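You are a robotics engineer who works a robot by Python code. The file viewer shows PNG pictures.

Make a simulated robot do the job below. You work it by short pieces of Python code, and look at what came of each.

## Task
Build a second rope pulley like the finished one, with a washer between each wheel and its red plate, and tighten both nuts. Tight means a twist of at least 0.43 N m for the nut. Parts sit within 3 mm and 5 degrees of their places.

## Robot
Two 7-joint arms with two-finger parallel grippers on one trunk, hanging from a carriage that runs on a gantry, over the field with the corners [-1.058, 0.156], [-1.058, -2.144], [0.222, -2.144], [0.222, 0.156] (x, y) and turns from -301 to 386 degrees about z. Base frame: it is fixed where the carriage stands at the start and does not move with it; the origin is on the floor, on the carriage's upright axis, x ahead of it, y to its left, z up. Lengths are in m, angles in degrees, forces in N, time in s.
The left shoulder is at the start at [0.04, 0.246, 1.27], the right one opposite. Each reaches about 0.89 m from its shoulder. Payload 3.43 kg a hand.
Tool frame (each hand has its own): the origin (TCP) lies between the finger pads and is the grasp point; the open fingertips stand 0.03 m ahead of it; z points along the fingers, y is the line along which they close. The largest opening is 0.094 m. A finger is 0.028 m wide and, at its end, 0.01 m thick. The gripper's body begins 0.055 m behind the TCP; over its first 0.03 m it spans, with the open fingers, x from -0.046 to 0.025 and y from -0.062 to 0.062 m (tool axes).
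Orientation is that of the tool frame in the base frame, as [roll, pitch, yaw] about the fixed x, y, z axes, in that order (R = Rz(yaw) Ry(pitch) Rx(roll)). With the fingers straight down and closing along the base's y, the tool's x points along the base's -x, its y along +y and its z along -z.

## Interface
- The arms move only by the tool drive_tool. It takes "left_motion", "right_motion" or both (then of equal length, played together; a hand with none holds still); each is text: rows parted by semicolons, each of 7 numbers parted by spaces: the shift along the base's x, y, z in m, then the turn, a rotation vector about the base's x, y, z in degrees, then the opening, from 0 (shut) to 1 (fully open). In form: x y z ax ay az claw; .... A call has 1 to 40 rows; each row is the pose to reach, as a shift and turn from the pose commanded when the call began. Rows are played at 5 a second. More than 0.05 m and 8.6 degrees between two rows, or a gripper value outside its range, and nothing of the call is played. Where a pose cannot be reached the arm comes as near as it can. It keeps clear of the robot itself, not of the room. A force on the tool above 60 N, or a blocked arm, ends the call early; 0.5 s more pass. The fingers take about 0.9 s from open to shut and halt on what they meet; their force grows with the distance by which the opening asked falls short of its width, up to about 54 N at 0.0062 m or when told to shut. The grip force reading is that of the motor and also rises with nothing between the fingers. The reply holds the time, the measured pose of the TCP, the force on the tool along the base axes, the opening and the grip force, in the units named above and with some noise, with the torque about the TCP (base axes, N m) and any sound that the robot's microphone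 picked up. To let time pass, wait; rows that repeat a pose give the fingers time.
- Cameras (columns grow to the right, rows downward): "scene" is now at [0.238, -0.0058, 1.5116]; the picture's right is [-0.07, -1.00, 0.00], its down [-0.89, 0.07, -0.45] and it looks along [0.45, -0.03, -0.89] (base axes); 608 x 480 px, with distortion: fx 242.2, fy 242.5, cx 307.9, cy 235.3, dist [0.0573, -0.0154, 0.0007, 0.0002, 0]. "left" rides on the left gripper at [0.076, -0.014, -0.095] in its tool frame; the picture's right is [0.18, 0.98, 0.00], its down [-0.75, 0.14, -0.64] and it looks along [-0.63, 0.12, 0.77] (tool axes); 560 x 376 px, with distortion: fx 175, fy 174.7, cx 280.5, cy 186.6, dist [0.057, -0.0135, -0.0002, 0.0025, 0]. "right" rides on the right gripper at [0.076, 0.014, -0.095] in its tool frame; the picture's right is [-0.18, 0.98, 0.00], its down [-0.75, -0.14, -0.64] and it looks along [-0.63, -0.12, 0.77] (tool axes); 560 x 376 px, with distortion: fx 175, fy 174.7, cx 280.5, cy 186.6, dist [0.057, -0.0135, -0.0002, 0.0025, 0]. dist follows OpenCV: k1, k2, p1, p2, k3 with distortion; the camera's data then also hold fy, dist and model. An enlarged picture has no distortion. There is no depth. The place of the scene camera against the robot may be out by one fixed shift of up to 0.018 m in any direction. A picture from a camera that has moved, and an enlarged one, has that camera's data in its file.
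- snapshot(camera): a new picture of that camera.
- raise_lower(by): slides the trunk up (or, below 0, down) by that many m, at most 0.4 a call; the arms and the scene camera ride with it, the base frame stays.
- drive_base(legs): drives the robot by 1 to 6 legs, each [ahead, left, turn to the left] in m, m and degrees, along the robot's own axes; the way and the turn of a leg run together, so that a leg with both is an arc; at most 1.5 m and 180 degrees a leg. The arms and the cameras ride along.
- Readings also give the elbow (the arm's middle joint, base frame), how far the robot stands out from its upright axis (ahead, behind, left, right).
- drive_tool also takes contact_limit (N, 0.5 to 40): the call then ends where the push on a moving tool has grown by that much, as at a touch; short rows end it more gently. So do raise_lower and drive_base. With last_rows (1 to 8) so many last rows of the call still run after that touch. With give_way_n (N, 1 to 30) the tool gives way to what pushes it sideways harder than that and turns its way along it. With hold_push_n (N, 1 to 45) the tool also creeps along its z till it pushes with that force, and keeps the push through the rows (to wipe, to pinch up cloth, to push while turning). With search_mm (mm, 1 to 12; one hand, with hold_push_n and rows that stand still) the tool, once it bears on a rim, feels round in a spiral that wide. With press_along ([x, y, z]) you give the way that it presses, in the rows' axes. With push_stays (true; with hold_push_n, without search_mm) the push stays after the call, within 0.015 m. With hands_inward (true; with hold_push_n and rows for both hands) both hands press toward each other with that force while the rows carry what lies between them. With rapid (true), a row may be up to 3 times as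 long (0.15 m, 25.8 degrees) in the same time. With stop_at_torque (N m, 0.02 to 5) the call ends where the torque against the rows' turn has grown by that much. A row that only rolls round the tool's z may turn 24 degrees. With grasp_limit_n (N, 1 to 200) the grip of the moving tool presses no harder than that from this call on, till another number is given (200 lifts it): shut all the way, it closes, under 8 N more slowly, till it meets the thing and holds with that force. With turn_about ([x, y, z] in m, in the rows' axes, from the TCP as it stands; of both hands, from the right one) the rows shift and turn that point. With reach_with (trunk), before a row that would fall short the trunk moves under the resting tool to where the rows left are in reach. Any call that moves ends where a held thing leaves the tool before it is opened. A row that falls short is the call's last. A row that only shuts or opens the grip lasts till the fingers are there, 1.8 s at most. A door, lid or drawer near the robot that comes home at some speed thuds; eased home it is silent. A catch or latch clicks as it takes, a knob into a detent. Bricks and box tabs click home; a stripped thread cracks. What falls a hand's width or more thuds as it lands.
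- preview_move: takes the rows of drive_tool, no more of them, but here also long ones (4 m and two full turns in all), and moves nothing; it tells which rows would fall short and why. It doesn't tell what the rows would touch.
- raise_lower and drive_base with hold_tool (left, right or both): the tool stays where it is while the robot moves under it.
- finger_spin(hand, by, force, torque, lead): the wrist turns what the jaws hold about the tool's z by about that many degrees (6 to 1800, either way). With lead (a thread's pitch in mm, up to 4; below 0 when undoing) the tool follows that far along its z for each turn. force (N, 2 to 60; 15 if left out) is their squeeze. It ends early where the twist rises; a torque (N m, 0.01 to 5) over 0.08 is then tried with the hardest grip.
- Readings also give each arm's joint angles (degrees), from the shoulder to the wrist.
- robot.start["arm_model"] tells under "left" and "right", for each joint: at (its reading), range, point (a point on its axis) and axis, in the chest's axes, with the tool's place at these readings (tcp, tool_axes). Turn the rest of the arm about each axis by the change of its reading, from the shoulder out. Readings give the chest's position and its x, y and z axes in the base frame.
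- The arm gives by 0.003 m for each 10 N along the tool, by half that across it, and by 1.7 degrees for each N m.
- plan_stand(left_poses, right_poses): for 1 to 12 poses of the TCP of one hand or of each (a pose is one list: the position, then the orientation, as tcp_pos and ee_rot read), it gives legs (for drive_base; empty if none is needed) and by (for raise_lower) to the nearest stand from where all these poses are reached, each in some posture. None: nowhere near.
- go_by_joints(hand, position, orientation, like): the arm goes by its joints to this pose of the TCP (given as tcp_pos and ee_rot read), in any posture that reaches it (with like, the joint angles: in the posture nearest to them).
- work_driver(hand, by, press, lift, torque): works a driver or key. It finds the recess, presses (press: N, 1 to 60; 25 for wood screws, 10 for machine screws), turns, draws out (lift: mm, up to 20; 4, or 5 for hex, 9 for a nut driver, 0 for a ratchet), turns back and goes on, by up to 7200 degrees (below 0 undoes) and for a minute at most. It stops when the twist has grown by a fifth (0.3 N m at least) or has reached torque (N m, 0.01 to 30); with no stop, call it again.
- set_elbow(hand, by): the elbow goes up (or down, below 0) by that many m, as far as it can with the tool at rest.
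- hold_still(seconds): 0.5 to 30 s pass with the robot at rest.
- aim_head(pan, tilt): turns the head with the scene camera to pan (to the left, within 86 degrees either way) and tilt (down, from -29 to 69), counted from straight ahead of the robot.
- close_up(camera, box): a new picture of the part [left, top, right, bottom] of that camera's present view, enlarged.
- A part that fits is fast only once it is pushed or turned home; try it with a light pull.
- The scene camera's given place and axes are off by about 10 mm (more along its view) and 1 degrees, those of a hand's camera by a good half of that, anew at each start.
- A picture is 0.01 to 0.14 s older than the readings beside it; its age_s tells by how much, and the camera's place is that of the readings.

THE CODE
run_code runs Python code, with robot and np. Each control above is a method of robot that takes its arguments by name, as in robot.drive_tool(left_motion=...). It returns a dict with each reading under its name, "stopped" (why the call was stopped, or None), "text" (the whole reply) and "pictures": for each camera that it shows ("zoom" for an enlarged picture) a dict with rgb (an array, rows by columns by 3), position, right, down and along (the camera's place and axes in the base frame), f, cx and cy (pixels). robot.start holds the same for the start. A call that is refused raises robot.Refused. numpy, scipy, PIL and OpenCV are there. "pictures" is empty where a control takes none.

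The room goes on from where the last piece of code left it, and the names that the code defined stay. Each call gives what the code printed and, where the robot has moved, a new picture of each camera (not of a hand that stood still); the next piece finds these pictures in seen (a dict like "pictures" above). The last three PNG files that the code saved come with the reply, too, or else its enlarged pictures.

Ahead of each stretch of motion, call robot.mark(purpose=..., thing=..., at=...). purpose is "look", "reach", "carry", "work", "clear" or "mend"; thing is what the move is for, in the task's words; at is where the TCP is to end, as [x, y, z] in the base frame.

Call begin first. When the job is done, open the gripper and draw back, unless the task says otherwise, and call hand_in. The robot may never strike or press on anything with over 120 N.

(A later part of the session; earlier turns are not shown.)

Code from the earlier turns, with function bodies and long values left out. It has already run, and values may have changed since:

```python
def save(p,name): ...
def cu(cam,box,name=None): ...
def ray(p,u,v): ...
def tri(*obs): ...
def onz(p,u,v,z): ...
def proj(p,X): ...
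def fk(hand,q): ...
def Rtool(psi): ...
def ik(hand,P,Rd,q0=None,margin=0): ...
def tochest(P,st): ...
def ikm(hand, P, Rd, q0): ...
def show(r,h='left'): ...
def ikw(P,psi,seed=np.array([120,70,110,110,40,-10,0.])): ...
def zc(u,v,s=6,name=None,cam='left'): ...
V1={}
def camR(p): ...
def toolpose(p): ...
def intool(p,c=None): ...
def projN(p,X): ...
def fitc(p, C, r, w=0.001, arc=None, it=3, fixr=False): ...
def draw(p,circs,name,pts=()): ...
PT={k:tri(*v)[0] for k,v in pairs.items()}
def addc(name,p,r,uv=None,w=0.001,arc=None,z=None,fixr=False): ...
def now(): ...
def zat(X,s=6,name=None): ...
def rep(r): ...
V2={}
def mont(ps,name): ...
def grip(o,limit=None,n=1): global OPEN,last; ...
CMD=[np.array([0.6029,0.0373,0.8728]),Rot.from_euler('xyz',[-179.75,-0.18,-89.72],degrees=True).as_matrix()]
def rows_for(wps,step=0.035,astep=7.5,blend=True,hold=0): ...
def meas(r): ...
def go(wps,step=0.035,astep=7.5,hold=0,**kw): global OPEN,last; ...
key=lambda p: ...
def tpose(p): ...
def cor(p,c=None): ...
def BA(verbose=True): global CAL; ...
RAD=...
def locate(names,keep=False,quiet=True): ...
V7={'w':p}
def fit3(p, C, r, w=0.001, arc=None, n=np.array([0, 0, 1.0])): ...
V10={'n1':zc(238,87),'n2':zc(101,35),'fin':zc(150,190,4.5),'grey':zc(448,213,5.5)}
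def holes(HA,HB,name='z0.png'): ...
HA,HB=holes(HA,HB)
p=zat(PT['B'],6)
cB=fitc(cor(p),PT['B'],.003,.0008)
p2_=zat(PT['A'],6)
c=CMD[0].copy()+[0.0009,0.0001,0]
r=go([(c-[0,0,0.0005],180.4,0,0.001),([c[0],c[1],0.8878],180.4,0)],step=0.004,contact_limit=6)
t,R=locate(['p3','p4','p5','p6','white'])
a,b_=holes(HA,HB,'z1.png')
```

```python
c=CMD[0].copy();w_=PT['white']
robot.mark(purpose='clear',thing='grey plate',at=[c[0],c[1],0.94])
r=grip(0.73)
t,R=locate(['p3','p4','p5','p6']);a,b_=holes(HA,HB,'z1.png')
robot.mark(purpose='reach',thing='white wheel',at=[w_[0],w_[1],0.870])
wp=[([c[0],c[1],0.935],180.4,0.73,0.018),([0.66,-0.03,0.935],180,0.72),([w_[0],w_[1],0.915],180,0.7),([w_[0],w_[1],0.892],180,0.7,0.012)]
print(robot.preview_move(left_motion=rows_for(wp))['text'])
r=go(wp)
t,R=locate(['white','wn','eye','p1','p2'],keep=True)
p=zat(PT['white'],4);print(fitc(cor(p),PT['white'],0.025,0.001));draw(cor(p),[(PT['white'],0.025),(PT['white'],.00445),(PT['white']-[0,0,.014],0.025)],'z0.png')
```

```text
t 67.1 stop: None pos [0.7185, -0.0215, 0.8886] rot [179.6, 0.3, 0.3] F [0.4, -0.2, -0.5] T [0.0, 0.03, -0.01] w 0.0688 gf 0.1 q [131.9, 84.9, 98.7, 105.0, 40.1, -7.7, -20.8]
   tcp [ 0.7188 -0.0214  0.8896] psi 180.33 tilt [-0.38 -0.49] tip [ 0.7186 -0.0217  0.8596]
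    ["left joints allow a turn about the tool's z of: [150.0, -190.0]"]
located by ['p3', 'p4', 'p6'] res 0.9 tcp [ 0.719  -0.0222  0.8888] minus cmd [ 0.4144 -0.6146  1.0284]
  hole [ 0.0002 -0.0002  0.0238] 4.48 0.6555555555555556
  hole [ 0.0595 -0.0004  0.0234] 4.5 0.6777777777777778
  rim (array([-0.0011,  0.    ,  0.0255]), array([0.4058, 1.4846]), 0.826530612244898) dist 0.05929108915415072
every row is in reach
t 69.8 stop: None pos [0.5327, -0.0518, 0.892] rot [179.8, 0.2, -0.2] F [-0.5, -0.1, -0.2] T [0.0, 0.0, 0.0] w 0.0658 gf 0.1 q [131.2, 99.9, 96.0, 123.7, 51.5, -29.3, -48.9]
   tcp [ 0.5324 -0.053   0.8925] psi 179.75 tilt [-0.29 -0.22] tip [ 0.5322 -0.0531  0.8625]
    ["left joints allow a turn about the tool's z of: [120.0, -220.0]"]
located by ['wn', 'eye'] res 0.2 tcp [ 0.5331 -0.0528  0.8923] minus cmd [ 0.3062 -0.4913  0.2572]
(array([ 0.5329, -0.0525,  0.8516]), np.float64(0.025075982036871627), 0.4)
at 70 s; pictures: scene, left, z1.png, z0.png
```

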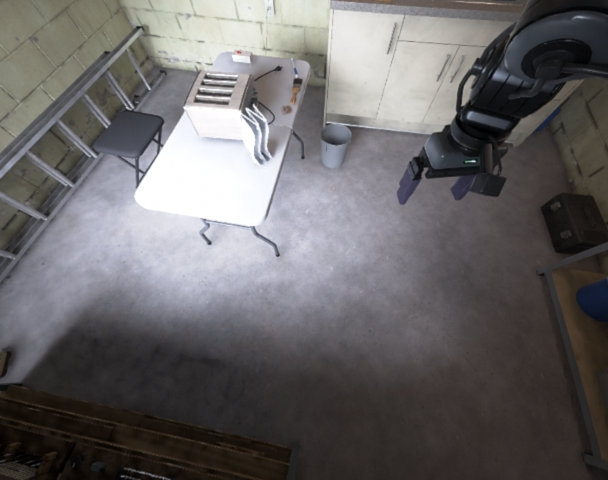

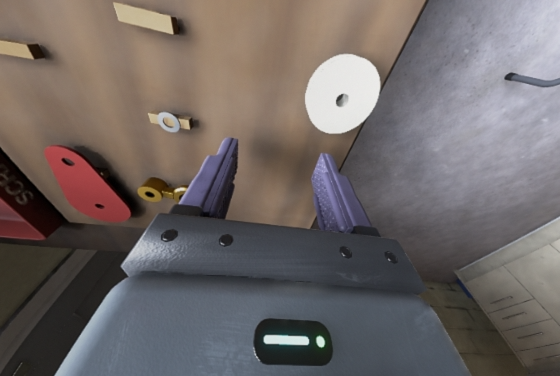

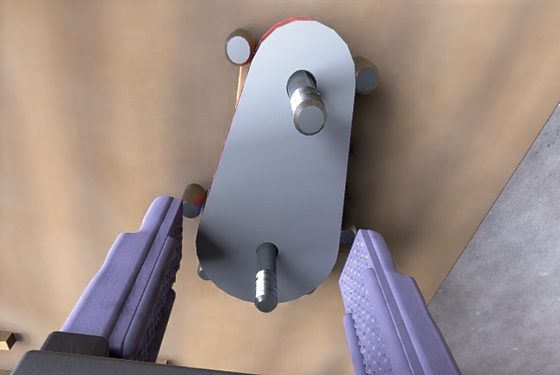

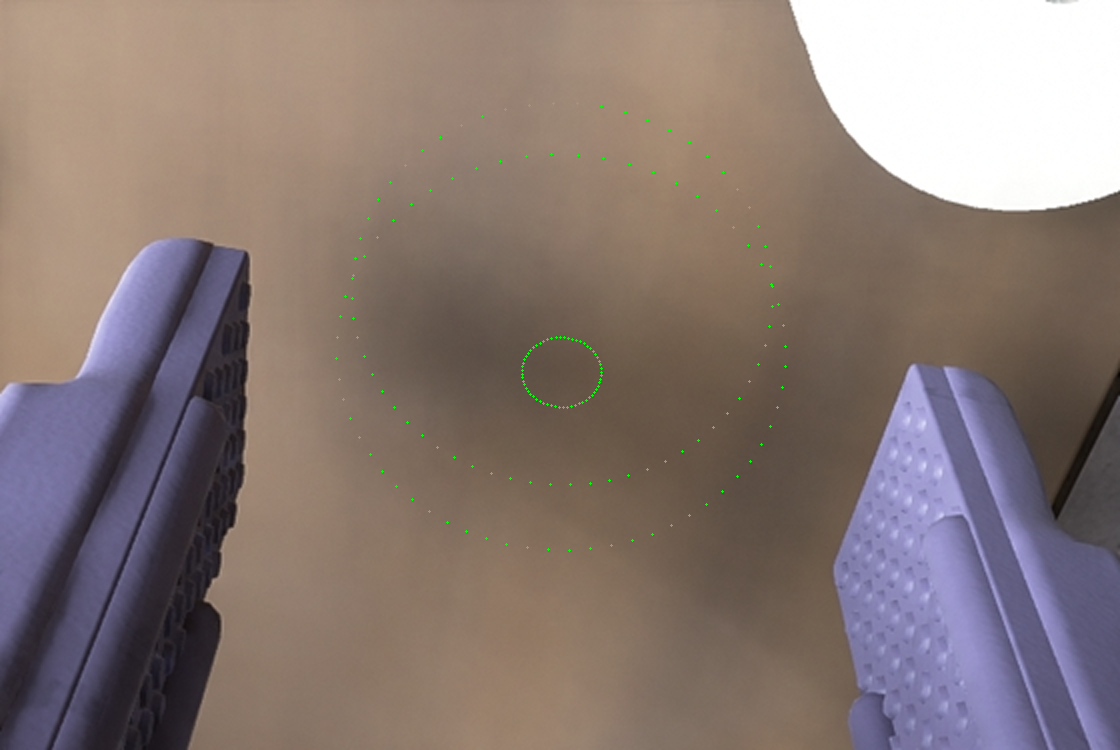

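```python
p=zc(343,93,3.8);C0=onz(cor(seen['left']),342.5,100,PT['white'][2])
C,tl,g=fit3(cor(p),C0,0.02495,0.002);print(C,tl,g);C,rr,g=fitc(cor(p),C0,0.025,0.002);print(C,rr,g)
draw(cor(p),[(C,.025),(C,.0045),(C-[0,0,.014],.0045)],'z0.png');PT['white2']=C;RAD['white2']=.0045
```

```text
[ 0.5846 -0.0908  0.8516] [-0.8488 -0.1043] 0.7950819672131147
[ 0.5846 -0.091   0.8516] 0.024946782103917375 0.8222222222222222
at 70 s; pictures: z0.png
```

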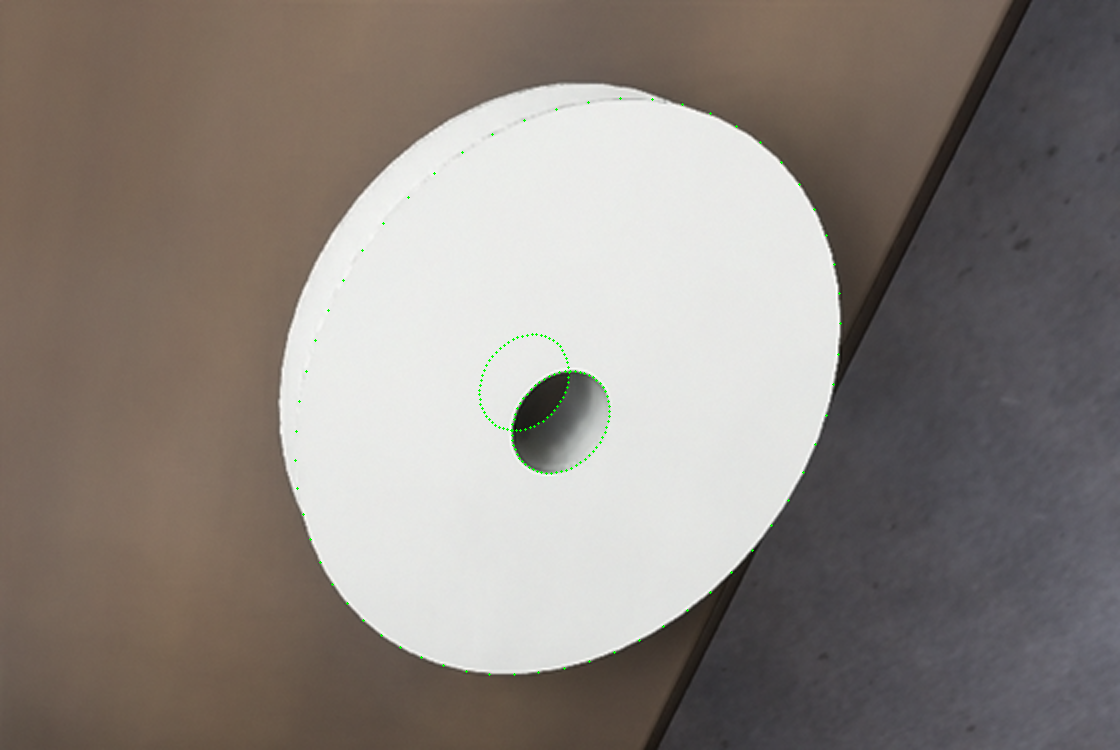

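```python
w_=PT['white2']
robot.mark(purpose='reach',thing='white wheel',at=[w_[0],w_[1],0.870])
wp=[([0.553,-0.067,0.901],180,0.7),([w_[0],w_[1]+0.0004,0.899],180,0.7),([w_[0],w_[1]+0.0004,0.889],180,0.7,0.01)]
print(robot.preview_move(left_motion=rows_for(wp,0.02))['text'])
r=go(wp,step=0.02)
t,R=locate(['white2','wn','eye','redA','redB'],keep=True)
p=zat(w_,4);C,rr,g=fitc(cor(p),w_,0.025,0.002);print(C,rr,g)
if g>0.7 and np.linalg.norm(C-w_)<0.0015:
    off=t-CMD[0]
    r=go([([C[0]-off[0],C[1]-off[1],0.870],180,0.64)],step=0.008)
    r=grip(0,15)
    t,R=locate(['wn','eye','redA','redB'])
    Hb=R.T@(C-t);p=zc(277,172,4.5);print(Hb,fit3(intool(p),Hb,0.02495),fitc(intool(p),Hb,.0045))
    draw(intool(p),[(Hb,.025),(Hb,.00445)],'z0.png')
```

```text
every row is in reach
t 71.5 stop: None pos [0.5833, -0.0896, 0.8885] rot [179.8, 0.5, -0.3] F [-0.4, 0.0, 0.5] T [0.01, 0.02, 0.03] w 0.0658 gf 0.1 q [135.6, 90.4, 99.9, 125.4, 40.1, -28.4, -37.8]
   tcp [ 0.584  -0.0903  0.8891] psi 179.76 tilt [-0.34 -0.19] tip [ 0.5838 -0.0904  0.8591]
    ["left joints allow a turn about the tool's z of: [130.0, -210.0]"]
located by ['white2', 'wn', 'eye', 'redA', 'redB'] res 0.7 tcp [ 0.584  -0.0907  0.8889] minus cmd [-0.567  -0.1806 -0.0898]
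[ 0.5846 -0.0909  0.8516] 0.024925935160653123 0.9111111111111111
t 72.8 stop: None pos [0.5851, -0.0903, 0.8703] rot [179.8, 0.3, -0.2] F [0.2, 0.0, 0.1] T [0.0, 0.02, -0.03] w 0.0598 gf 0.0 q [137.0, 92.8, 101.2, 122.4, 37.1, -28.5, -36.3]
   tcp [ 0.5843 -0.0909  0.8709] psi 179.73 tilt [-0.35 -0.3 ] tip [ 0.5841 -0.0911  0.8409]
    ["left joints allow a turn about the tool's z of: [130.0, -200.0]"]
t 74.2 stop: None pos [0.5851, -0.0904, 0.8703] rot [179.8, 0.4, -0.2] F [0.7, 0.6, 0.1] T [-0.03, 0.0, 0.0] w 0.0491 gf 15.2 q [137.0, 92.8, 101.2, 122.4, 37.1, -28.5, -36.3]
   tcp [ 0.5843 -0.0909  0.8709] psi 179.73 tilt [-0.36 -0.31] tip [ 0.5842 -0.0911  0.841 ]
    ["left joints allow a turn about the tool's z of: [130.0, -200.0]"]
located by ['wn', 'eye', 'redB'] res 0.5 tcp [ 0.5854 -0.0911  0.8698] minus cmd [ 0.2055 -0.3518 -0.1807]
[-0.0007 -0.0003  0.0182] (array([-0.0009, -0.0001,  0.0182]), array([0.228 , 0.4702]), 0.7786885245901639) (array([-0.0009, -0.0001,  0.0182]), np.float64(0.00450084219549629), 0.9888888888888889)
at 74 s; pictures: scene, left, z0.png
```

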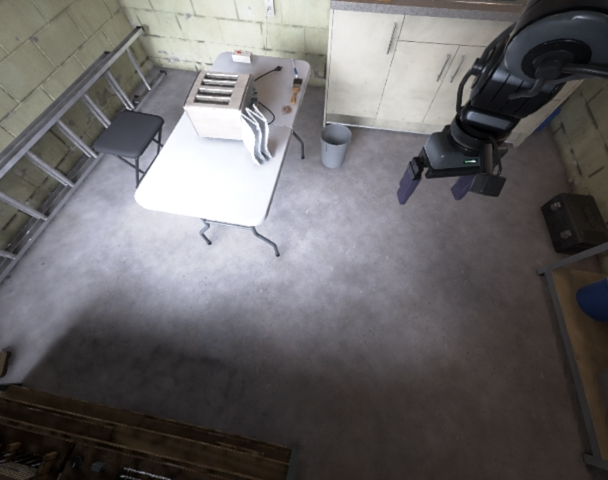

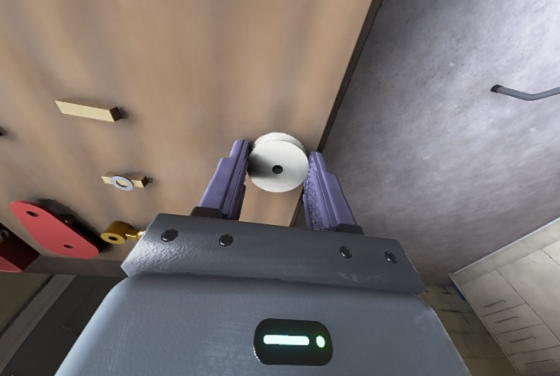

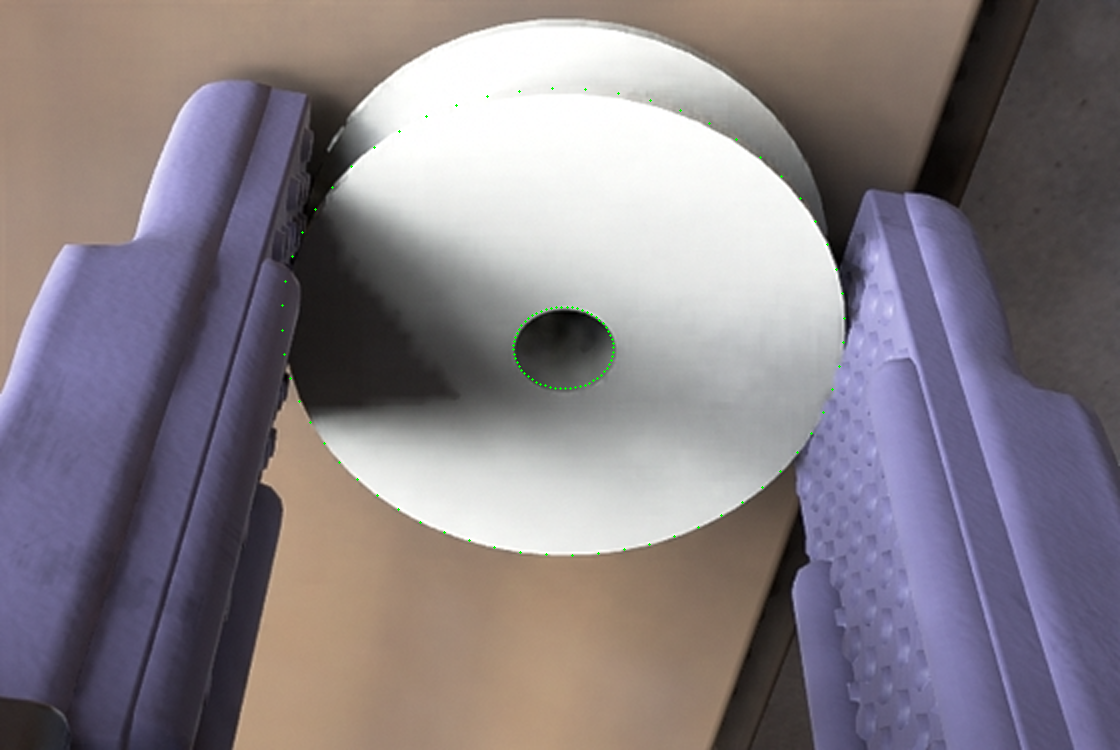

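```python
Hb=np.array([-0.0009,-0.0001,0.0182])
c=CMD[0].copy();A=PT['A'];tgt=A-Rtool(180)@Hb+[-0.0004,0.0007,0]
robot.mark(purpose='carry',thing='white wheel',at=[tgt[0],tgt[1],0.896])
r=go([([c[0],c[1],0.905],180,0,0.02),([0.645,-0.06,0.953],180,0),([tgt[0],tgt[1],0.953],180,0),([tgt[0],tgt[1],0.934],180,0,0.01)])
t,R=locate(['p3','p4','p5','p6'],keep=True)
p=zc(277,165,4);h,tl,g=fit3(intool(p),Hb,0.02495);print(h,tl,g)
print('hole bottom - A',(t+R@(h+[0,0,.014])-PT['A'])*1000)
p=zc(282,120,2.3,'z0.png')
```

```text
t 76.7 stop: None pos [0.7188, -0.022, 0.9338] rot [179.7, 0.4, -0.2] F [0.0, -0.4, 1.2] T [-0.03, -0.01, 0.0] w 0.0491 gf 15.1 q [130.6, 79.3, 93.8, 110.6, 46.4, -6.9, -22.2]
   tcp [ 0.7185 -0.0227  0.9341] psi 179.80 tilt [-0.4  -0.36] tip [ 0.7183 -0.0229  0.9041]
    ["left joints allow a turn about the tool's z of: [150.0, -190.0]"]
located by ['p3', 'p4', 'p6'] res 0.7 tcp [ 0.7188 -0.0221  0.9333] minus cmd [ 0.5099 -0.4776 -0.7428]
[-0.001  -0.0001  0.0183] [0.3708 0.4236] 0.8114754098360656
hole bottom - A [-0.1783 -0.0091  4.5979]
at 77 s; pictures: scene, left, z0.png
```

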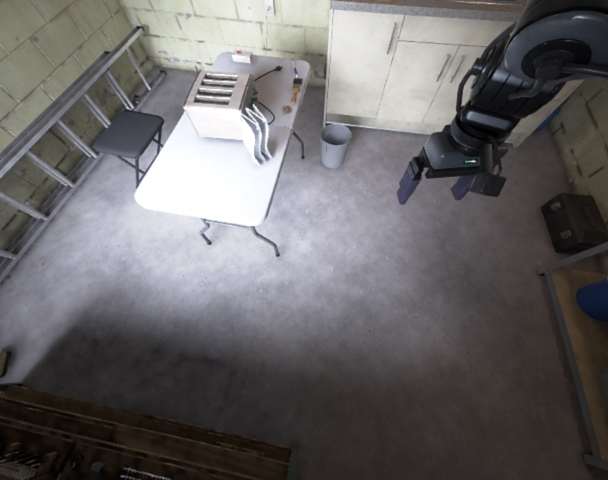

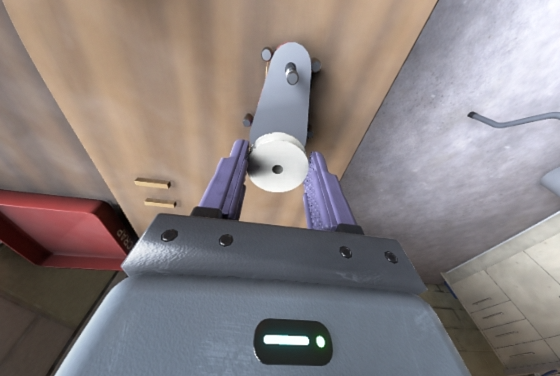

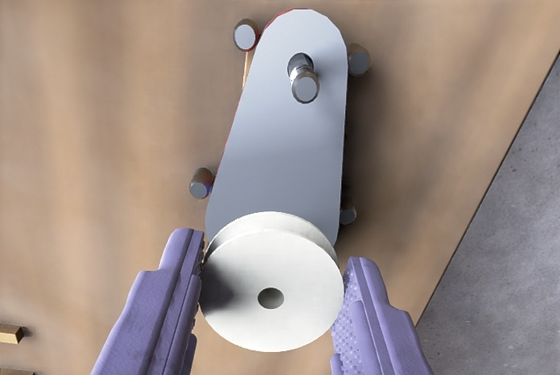

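```python
c=CMD[0].copy()+[0.0001,-0.0001,0]
r=go([(c-[0,0,0.010],180,0,0.003),([c[0],c[1],0.8958],180,0)],step=0.005,contact_limit=6)
t,R=locate(['p3','p4','p5','p6'])
p=zc(277,165,4);h,tl,g=fit3(intool(p),Hb,0.02495);print(h,tl,g,'top',t+R@h)
save(p,'z0.png')
```

```text
t 79.2 stop: None pos [0.719, -0.0223, 0.8963] rot [179.7, 0.3, -0.3] F [0.6, 0.0, 0.3] T [0.0, 0.0, -0.03] w 0.0491 gf 15.3 q [132.6, 83.9, 97.1, 106.0, 40.9, -7.6, -21.5]
   tcp [ 0.7184 -0.0216  0.8971] psi 179.86 tilt [-0.29 -0.39] tip [ 0.7182 -0.0218  0.8671]
    ["left joints allow a turn about the tool's z of: [150.0, -190.0]"]
located by ['p4', 'p6'] res 0.8 tcp [ 0.7189 -0.0221  0.8961] minus cmd [ 0.5513 -0.3877  0.3258]
[-0.001  -0.0001  0.0184] [0.3595 0.2856] 0.7377049180327869 top [ 0.7178 -0.0222  0.8778]
at 79 s; pictures: scene, left, z0.png
```

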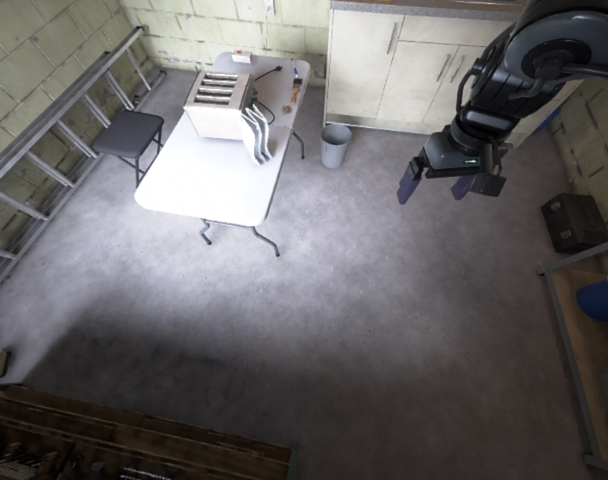

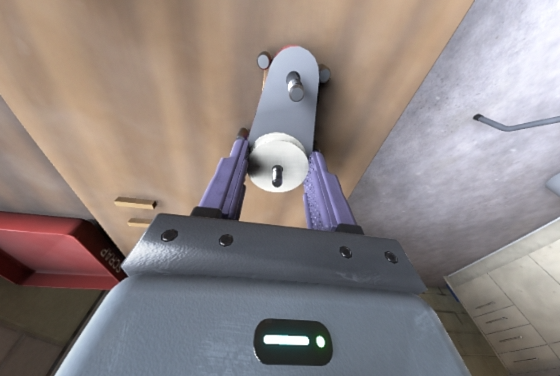

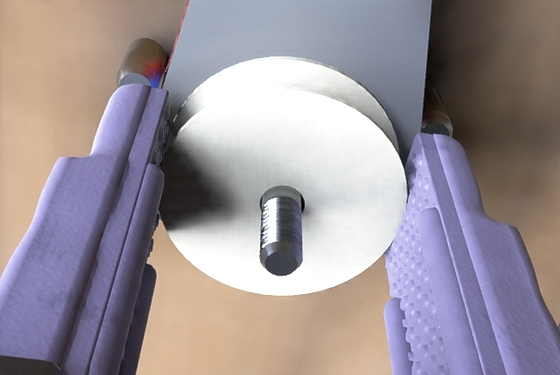

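```python
c=CMD[0].copy();w_=PT['wn']
robot.mark(purpose='clear',thing='white wheel',at=[c[0],c[1],0.945])
r=grip(0.63)
robot.mark(purpose='reach',thing='second washer',at=[w_[0],w_[1],0.873])
wp=[([c[0],c[1],0.947],180,0.63,0.018),([0.68,-0.01,0.947],168,0.55),([w_[0],w_[1],0.915],95,0.34),([w_[0],w_[1],0.89],90,0.32,0.012)]
print(robot.preview_move(left_motion=rows_for(wp))['text'])
r=go(wp)
t,R=locate(['wn','eye','redA','redB','p1','p2','p3'],keep=True)
p=zat(w_,6,'z0.png');C,rr,g=fitc(cor(p),w_,0.008,0.001);print(C,rr,g)
V13={'eye':zat(PT['eye']-[0,0.022,0],4,'z1.png')}
```

```text
t 80.0 stop: None pos [0.7191, -0.0223, 0.8962] rot [179.7, 0.3, -0.3] F [-0.2, -0.1, -0.1] T [-0.03, -0.01, 0.01] w 0.0591 gf 0.1 q [132.6, 83.9, 97.1, 106.0, 40.9, -7.6, -21.5]
   tcp [ 0.7184 -0.0216  0.8971] psi 179.86 tilt [-0.29 -0.39] tip [ 0.7182 -0.0218  0.8671]
    ["left joints allow a turn about the tool's z of: [150.0, -190.0]"]
every row is in reach
t 84.2 stop: None pos [0.542, 0.0376, 0.8902] rot [179.8, 0.1, -89.8] F [0.2, -0.1, 0.0] T [0.02, 0.0, 0.02] w 0.0318 gf 0.0 q [128.1, 105.5, 89.5, 109.7, 57.6, -20.5, -134.3]
   tcp [0.5436 0.0366 0.8891] psi 90.10 tilt [-0.23 -0.04] tip [0.5435 0.0366 0.8591]
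    ["left joints allow a turn about the tool's z of: [40.0, -310.0]"]
located by ['wn', 'eye', 'redA', 'p2'] res 0.9 tcp [0.5432 0.0374 0.8903] minus cmd [ 0.3984 -0.2342  0.2776]
[0.5429 0.0376 0.847 ] 0.008017860305984241 0.9888888888888889
at 84 s; pictures: scene, left, z0.png, z1.png
```

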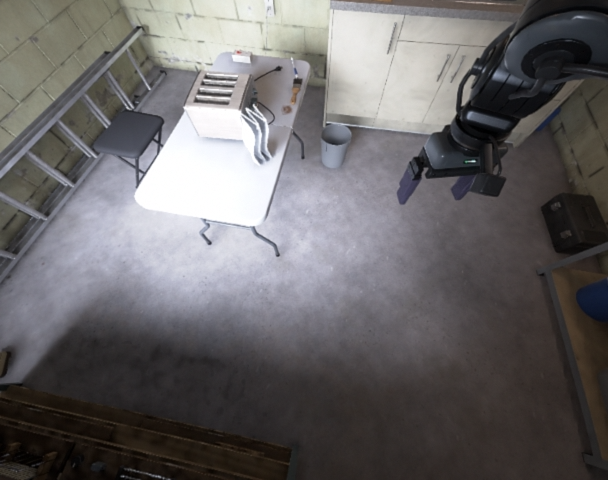

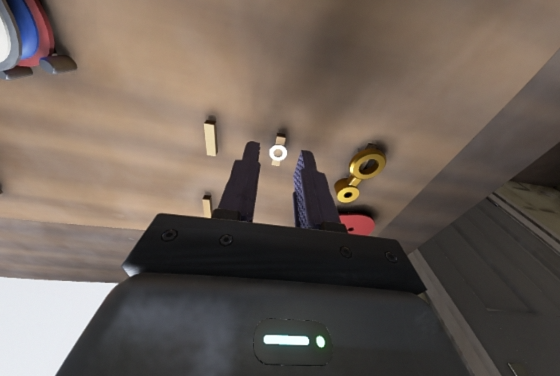

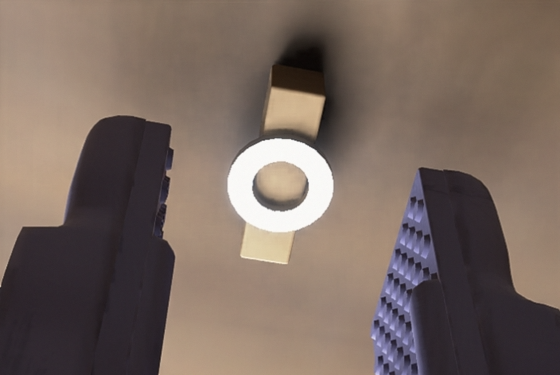

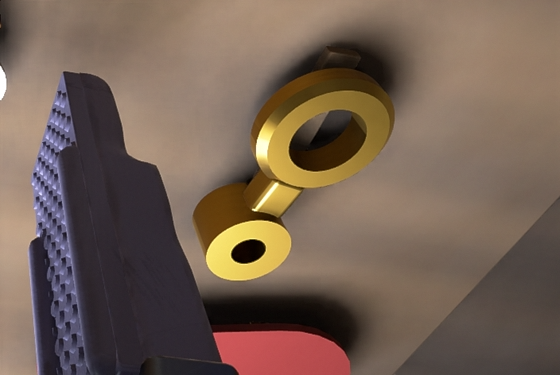

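```python
r=go([([w_[0]-0.0003,w_[1]+0.0002,0.8727],90,0.27)],step=0.008)
r=grip(0,10)
t,R=locate(['eye','redA','p2','p3'])
H=R.T@(w_-t);p=zc(277,160,6);h,rr,g=fitc(intool(p),H,.0042,.0008);print(H,h,rr,g);H=h
c=CMD[0].copy();A=PT['A'];tgt=A-Rtool(90)@H+[-0.0004,0.0001,0]
if 0.0145<r['left_gripper_width']<0.0165 and g>0.7:
    robot.mark(purpose='carry',thing='second washer',at=[tgt[0],tgt[1],0.909])
    r=go([([c[0],c[1],0.91],90,0,0.02),([0.63,0.01,0.948],90,0),([tgt[0],tgt[1],0.948],90,0),([tgt[0],tgt[1],0.928],90,0,0.01)])
    t,R=locate(['p1','p5','p6','B','eye','redA','redB'])
    p=zc(277,158,6);h,rr,g=fitc(intool(p),H,.008,.0006,arc=np.r_[-60:200:4]);print(h,rr,g)
    print('hole - A',(t+R@h-PT['A'])*1000)
    draw(cor(p),[(t+R@h,.008),(t+R@h,.0042),(PT['A'],.003),(PT['A']-[0,0,0.0186],.0045)],'z0.png')
```

```text
t 85.4 stop: None pos [0.5414, 0.0372, 0.873] rot [179.7, 0.5, -90.3] F [-0.2, 0.9, -0.6] T [-0.02, 0.0, 0.0] w 0.026 gf 0.1 q [129.7, 106.8, 90.3, 107.5, 54.6, -21.3, -133.2]
   tcp [0.5421 0.0378 0.8733] psi 89.54 tilt [-0.33  0.5 ] tip [0.5419 0.0381 0.8433]
    ["left joints allow a turn about the tool's z of: [40.0, -310.0]"]
t 86.8 stop: None pos [0.5414, 0.0373, 0.873] rot [179.7, 0.6, -90.3] F [-0.3, 0.4, 0.2] T [-0.04, 0.02, 0.02] w 0.0152 gf 12.6 q [129.7, 106.8, 90.4, 107.5, 54.6, -21.3, -133.2]
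   tcp [0.5421 0.0379 0.8734] psi 89.55 tilt [-0.33  0.52] tip [0.5419 0.0381 0.8434]
    ["left joints allow a turn about the tool's z of: [40.0, -310.0]"]
located by ['eye', 'p2'] res 0.5 tcp [0.5427 0.0373 0.8728] minus cmd [ 0.1673 -0.5226  0.1179]
[-0.0001 -0.0003  0.0258] [-0.0001 -0.      0.0258] 0.004256851987819342 1.0
t 89.5 stop: None pos [0.717, -0.0198, 0.9284] rot [179.7, 0.5, -90.3] F [0.3, -1.4, 0.6] T [-0.02, -0.01, 0.04] w 0.0152 gf 12.0 q [131.1, 79.5, 94.5, 110.5, 44.5, -7.6, -112.2]
   tcp [ 0.7174 -0.023   0.9275] psi 89.60 tilt [-0.42  0.34] tip [ 0.7172 -0.0229  0.8975]
    ["left joints allow a turn about the tool's z of: [60.0, -280.0]"]
located by ['p1', 'p6', 'B', 'eye'] res 2.1 tcp [ 0.7181 -0.0223  0.928 ] minus cmd [ 0.7262 -0.052   0.0203]
[-0.0001 -0.      0.0258] 0.007990559067434311 0.8153846153846154
hole - A [0.1375 0.193  5.9184]
at 90 s; pictures: scene, left, z0.png
```

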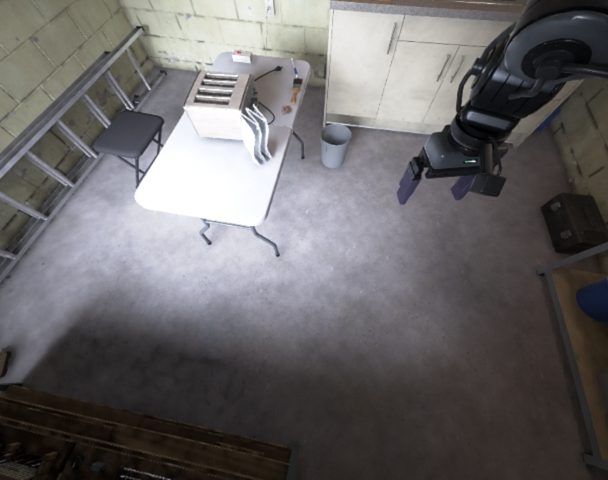

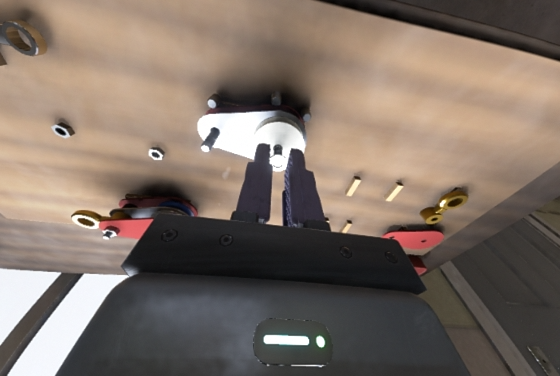

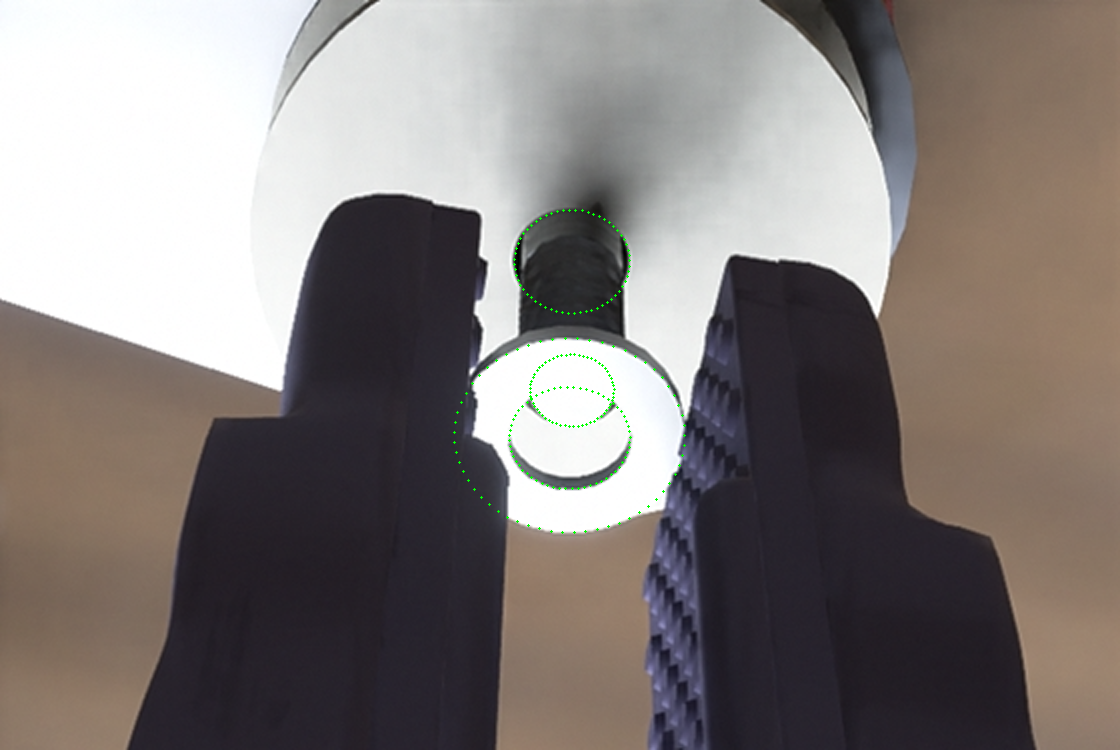

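```python
V14={'fin':zc(100,222,6),'n1':zc(156,153),'n2':zc(63,130)}
c=CMD[0].copy()+[-0.0002,-0.0002,0]
r=go([([c[0],c[1],0.9088],90,0)],step=0.003,contact_limit=6)
p=zc(277,158,6,'z0.png')
if not r['stopped']:
    robot.mark(purpose='clear',thing='second washer',at=[c[0],c[1],0.945])
    r=grip(0.28)
    t,R=locate(['p1','p5','p6','B','eye','redA','redB'])
    p=zc(277,158,6);draw(cor(p),[(np.r_[PT['A'][:2],0.8794],.008)],'z1.png')
```

```text
t 91.7 stop: None pos [0.7179, -0.0219, 0.9088] rot [179.7, 0.6, -90.3] F [0.3, -0.1, -0.1] T [-0.03, 0.0, -0.01] w 0.0152 gf 12.4 q [132.1, 81.9, 96.3, 108.3, 41.6, -8.1, -111.9]
   tcp [ 0.7186 -0.022   0.9087] psi 89.50 tilt [-0.32  0.49] tip [ 0.7185 -0.0217  0.8787]
    ["left joints allow a turn about the tool's z of: [60.0, -280.0]"]
t 92.5 stop: None pos [0.7179, -0.0219, 0.9088] rot [179.7, 0.6, -90.3] F [-0.6, -0.2, -0.3] T [-0.02, -0.02, -0.03] w 0.0265 gf 0.0 q [132.1, 81.9, 96.3, 108.3, 41.6, -8.1, -111.9]
   tcp [ 0.7186 -0.022   0.9086] psi 89.50 tilt [-0.33  0.48] tip [ 0.7184 -0.0217  0.8786]
    ["left joints allow a turn about the tool's z of: [60.0, -280.0]"]
located by ['p1', 'p6', 'B', 'eye'] res 2.9 tcp [ 0.7179 -0.0226  0.909 ] minus cmd [ 0.8001 -0.1852  0.2292]
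at 93 s; pictures: scene, left, z0.png, z1.png
```

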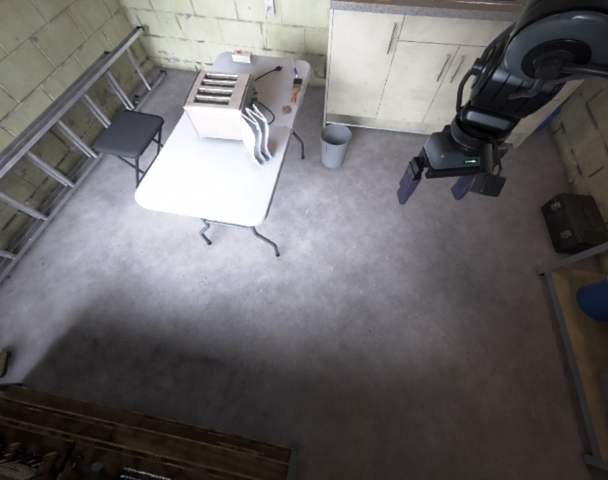

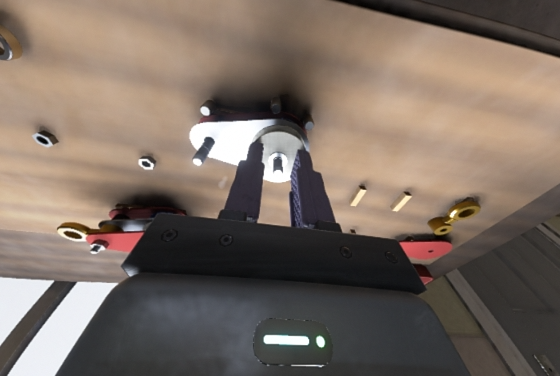

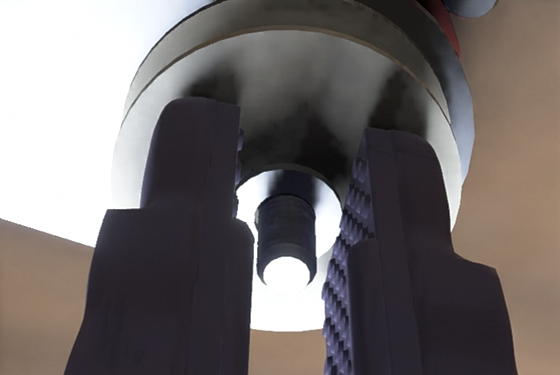

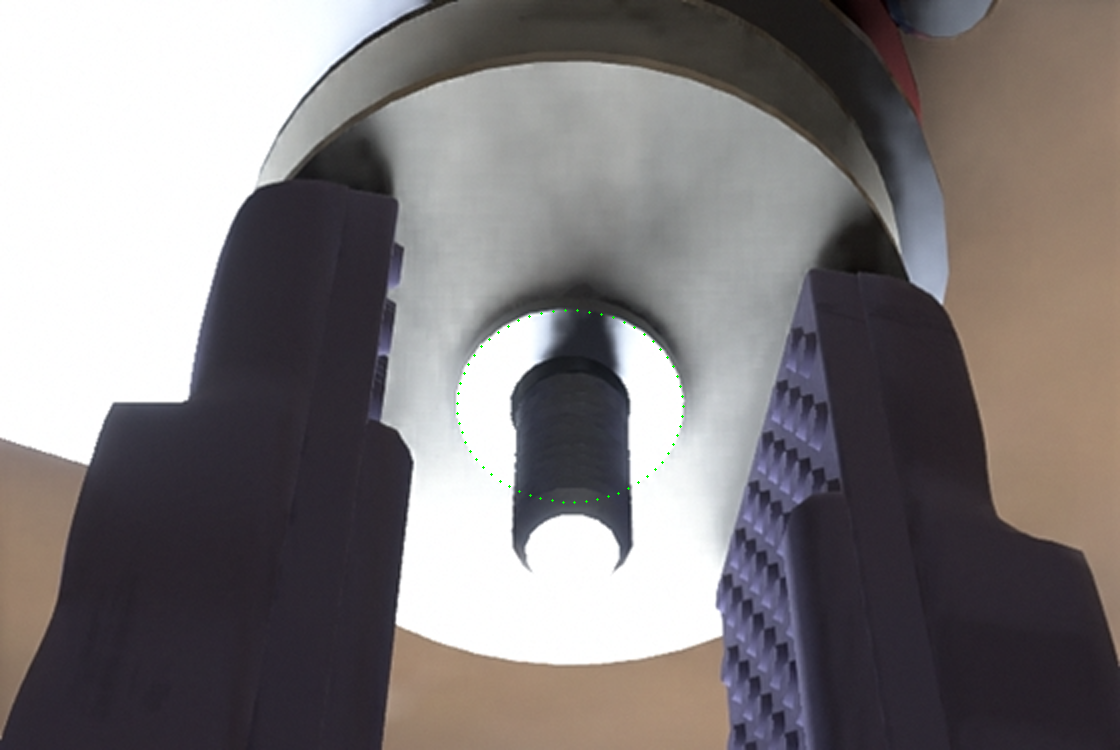

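```python
ringF=tri((cor(V1['fin']),106,202),(cor(V10['fin']),171,216))[0];print(ringF)
for it in range(3):
    obs=[]
    for p in (V1['fin'],V10['fin'],V14['fin'],V7['fin']):
        C,rr,g=fitc(cor(p),ringF,.009,.0012);obs.append((cor(p),*projN(cor(p),C)))
        if it==2: print(C,rr,g)
    ringF,e=tri(*obs)
print('ringF',ringF,e)
BF=onz(cor(V1['fin']),197,262,PT['A'][2])
for p in (V1['fin'],V14['fin'],V7['fin']): print('finB',fitc(cor(p),BF,.003,.001))
ringE=onz(cor(V13['eye']),328,141,PT['eye'][2]-0.004)
for it in range(3):
    obs=[]
    for p in (V13['eye'],V2['eye'],V1['eye']):
        C,rr,g=fitc(cor(p),ringE,.009,.0012);obs.append((cor(p),*projN(cor(p),C)))
        if it==2: print(C,rr,g)
    ringE,e=tri(*obs)
print('ringE',ringE,e,ringE-PT['eye'])
draw(cor(V1['fin']),[(ringF,.009),(ringF,.014),(BF,.003)],'z0.png');draw(cor(V13['eye']),[(ringE,.009),(ringE,.014),(PT['eye'],.011)],'z1.png')
```

```text
[0.9441 0.129  0.875 ]
[0.9432 0.1282 0.8762] 0.008860793149874303 0.8
[0.9428 0.1277 0.8762] 0.008868095682346113 0.9333333333333333
[0.9422 0.127  0.8762] 0.008810884948610518 0.8333333333333334
[0.9436 0.1287 0.8762] 0.008904761776241816 0.8
ringF [0.9429 0.1279 0.8761] [0.3, 0.1, 0.5, 0.3]
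finB (array([0.9077, 0.1278, 0.8963]), np.float64(0.0030463132289482954), 0.8555555555555555)
finB (array([0.9067, 0.1262, 0.8963]), np.float64(0.003043671967720172), 0.8)
finB (array([0.9075, 0.1275, 0.8963]), np.float64(0.003042100532759459), 0.6333333333333333)
[0.4566 0.0359 0.8497] 0.008884596544542454 0.9333333333333333
[0.4565 0.036  0.8497] 0.008899778960491617 0.8
[0.4565 0.036  0.8497] 0.008898036303785547 0.7444444444444445
ringE [0.4565 0.036  0.8497] [0.1, 0.1, 0.0] [-0.0054 -0.0346 -0.0033]
at 93 s; pictures: z0.png, z1.png
```

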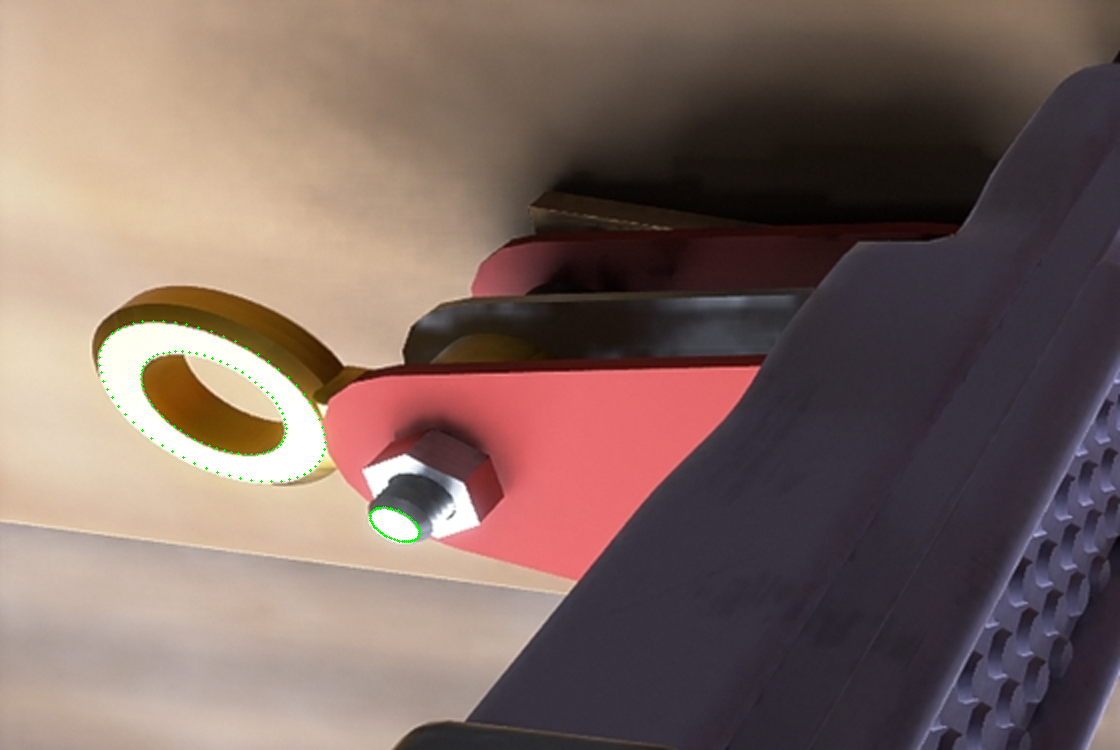

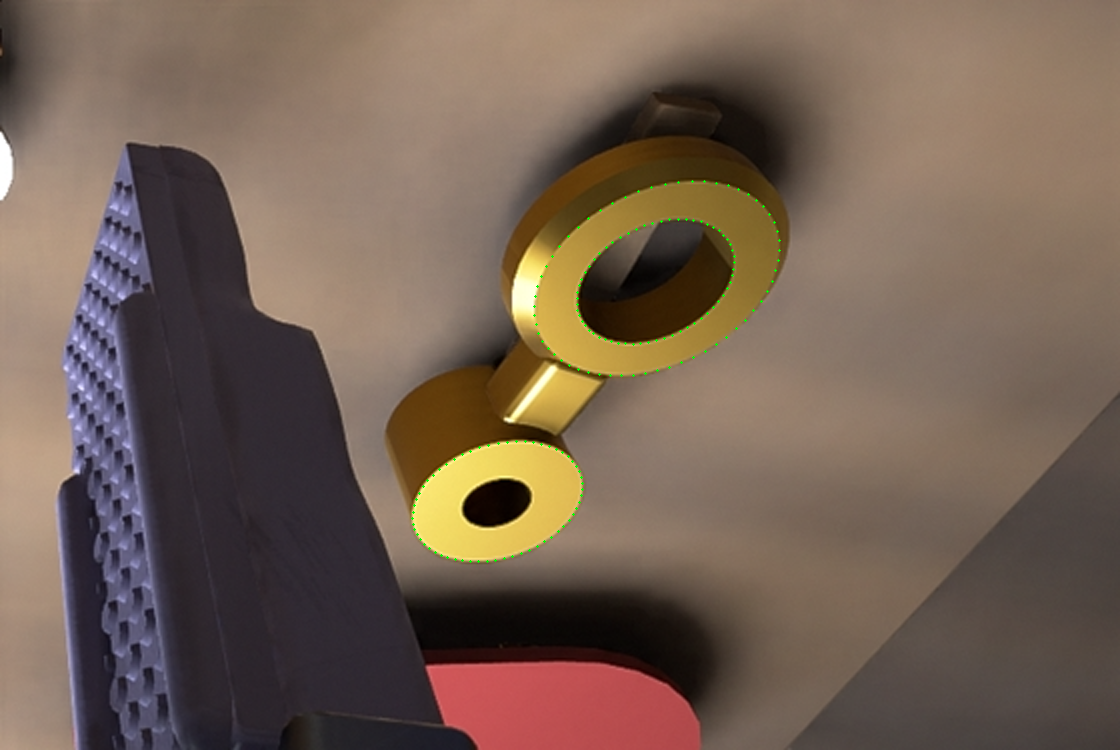

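```python
c=CMD[0].copy();e_=PT['eye']
robot.mark(purpose='reach',thing='brass eye',at=[e_[0],e_[1],0.8705])
wp=[([c[0],c[1],0.947],90,0.28,0.018),([0.68,-0.01,0.947],89,0.3),([e_[0],e_[1],0.915],81.4,0.4),([e_[0],e_[1],0.892],81.4,0.4,0.012)]
print(robot.preview_move(left_motion=rows_for(wp))['text'])
r=go(wp)
t,R=locate(['eye','redA','redB','p1','p2','p3'],keep=True)
p=zat(e_-[0,0.018,0],4,'z0.png');C,rr,g=fitc(cor(p),e_,0.011,0.001);print(C,rr,g,fitc(cor(p),ringE,.009,.001))
```

```text
every row is in reach
t 95.6 stop: None pos [0.4626, 0.0713, 0.8927] rot [179.9, 0.1, -98.4] F [-0.2, 0.1, 0.6] T [0.01, -0.02, 0.0] w 0.0362 gf 0.0 q [124.8, 118.6, 87.2, 104.9, 65.9, -22.5, -152.1]
   tcp [0.4622 0.0711 0.8931] psi 81.42 tilt [-0.2   0.16] tip [0.4621 0.0711 0.8631]
    ["left joints allow a turn about the tool's z of: [20.0, -340.0]"]
located by ['eye', 'redB'] res 0.3 tcp [0.4621 0.0698 0.8924] minus cmd [ 0.23   -0.7223  0.4151]
[0.4619 0.0706 0.853 ] 0.011076064851345732 1.0 (array([0.4564, 0.036 , 0.8497]), np.float64(0.008892970858815321), 1.0)
at 96 s; pictures: scene, left, z0.png
```

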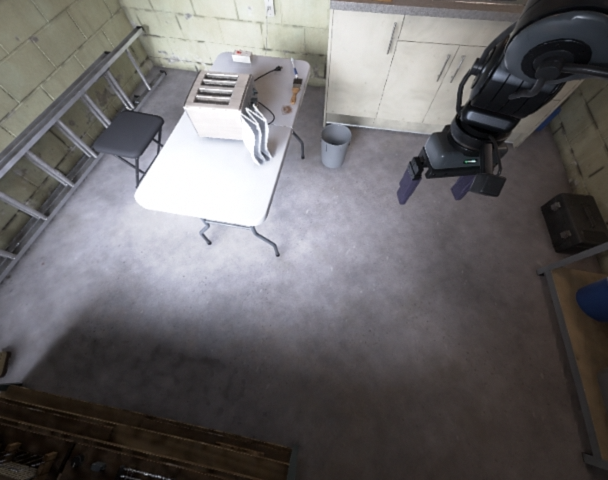

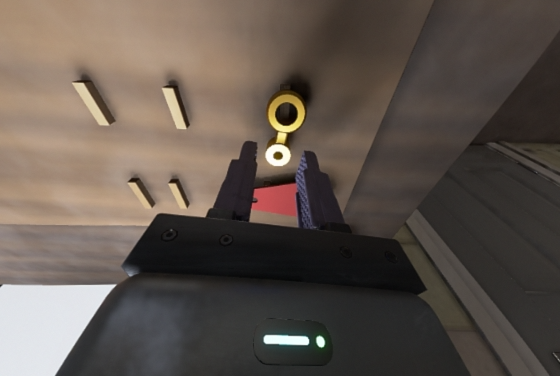

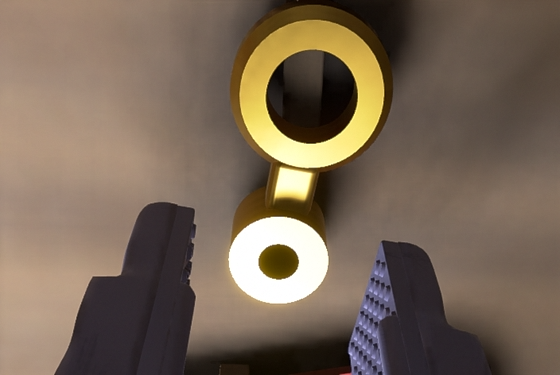

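```python
r=go([([e_[0]-0.0002,e_[1]+0.0005,0.8703],81.4,0.34)],step=0.008)
t,R=locate(['eye','redB'])
r=grip(0,25)
HE=R.T@(e_-t);HR=R.T@(ringE-t)
def eyefit(name='z0.png'):
    p=zc(283,142,3.7,name);a=fitc(intool(p),HE,.011,.001,arc=np.r_[-50:220:3]);b=fitc(intool(p),HR,.0089,.001);print(' boss',a,'ring',b);return a[0],b[0]
print(HE,HR);HE,HR=eyefit()
ang=np.degrees(np.arctan2((HR-HE)[1],(HR-HE)[0]));psiE=180.2+ang;print(ang)
c=CMD[0].copy();B=PT['B'];tgt=B-Rtool(psiE)@HE+[-0.0003,0.0006,0]
if 0.019<r['left_gripper_width']<0.023 and abs(ang)<5:
    robot.mark(purpose='carry',thing='brass eye',at=[tgt[0],tgt[1],0.897])
    wp=[([c[0],c[1],0.905],82,0,0.02),([0.62,0.04,0.953],135,0),([tgt[0],tgt[1],0.953],psiE,0),([tgt[0],tgt[1],0.935],psiE,0,0.01)]
    print(robot.preview_move(left_motion=rows_for(wp))['text'])
    r=go(wp)
    t,R=locate(['p1','p2','p3','p4','p5','p6'])
    a,b_=eyefit('z1.png');d=R@(b_-a)
    print('hole bottom - B',(t+R@(a+[0,0,.0156])-PT['B'])*1000,'dir',np.degrees(np.arctan2(d[1],d[0])))
```

```text
t 96.9 stop: None pos [0.4615, 0.0716, 0.87] rot [179.8, 0.1, -98.5] F [0.1, -0.6, 0.0] T [0.0, -0.01, -0.02] w 0.0324 gf 0.1 q [126.6, 120.1, 88.2, 101.7, 62.7, -23.1, -149.7]
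   tcp [0.4623 0.0707 0.8696] psi 81.42 tilt [-0.17  0.1 ] tip [0.4622 0.0707 0.8396]
    ["left joints allow a turn about the tool's z of: [20.0, -330.0]"]
located by ['eye'] res 0.1 tcp [0.4624 0.0705 0.8695] minus cmd [ 0.7393 -0.6018 -0.812 ]
t 98.2 stop: None pos [0.4618, 0.0713, 0.872] rot [179.8, 0.1, -98.5] F [0.0, -0.4, 0.2] T [-0.03, -0.04, -0.01] w 0.0215 gf 20.8 q [126.6, 120.1, 88.1, 101.7, 62.8, -23.0, -149.8]
   tcp [0.4619 0.0695 0.8706] psi 81.39 tilt [-0.19 -0.  ] tip [0.4618 0.0695 0.8406]
    ["left joints allow a turn about the tool's z of: [20.0, -330.0]"]
[0.     0.0005 0.0165] [0.035  0.0006 0.0198]
 boss (array([ 0.0017, -0.0002,  0.0165]), np.float64(0.010942201099949561), 0.9333333333333333) ring (array([0.0363, 0.0002, 0.0198]), np.float64(0.008791842708214388), 1.0)
0.605537817207646
every row is in reach
t 102.4 stop: None pos [0.7759, -0.0213, 0.9356] rot [179.6, -0.1, 0.4] F [-0.5, -0.2, -0.6] T [0.0, 0.02, -0.01] w 0.0212 gf 20.7 q [129.8, 77.4, 95.7, 102.9, 45.1, -1.1, -14.4]
   tcp [ 0.7752 -0.0222  0.9365] psi 180.35 tilt [ 0.06 -0.62] tip [ 0.7752 -0.0225  0.9065]
    ["left joints allow a turn about the tool's z of: [160.0, -190.0]"]
located by [] res None tcp [ 0.7752 -0.0222  0.9365] minus cmd [-0.6126 -0.4152  1.4844]
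 boss (array([ 0.0017, -0.0002,  0.0165]), np.float64(0.010831770409789217), 0.8777777777777778) ring (array([0.0363, 0.0002, 0.0198]), np.float64(0.008850943685352886), 0.9777777777777777)
hole bottom - B [-0.8092 -0.2109  8.0735] dir -0.28312182898427934
at 102 s; pictures: scene, left, z0.png, z1.png
```

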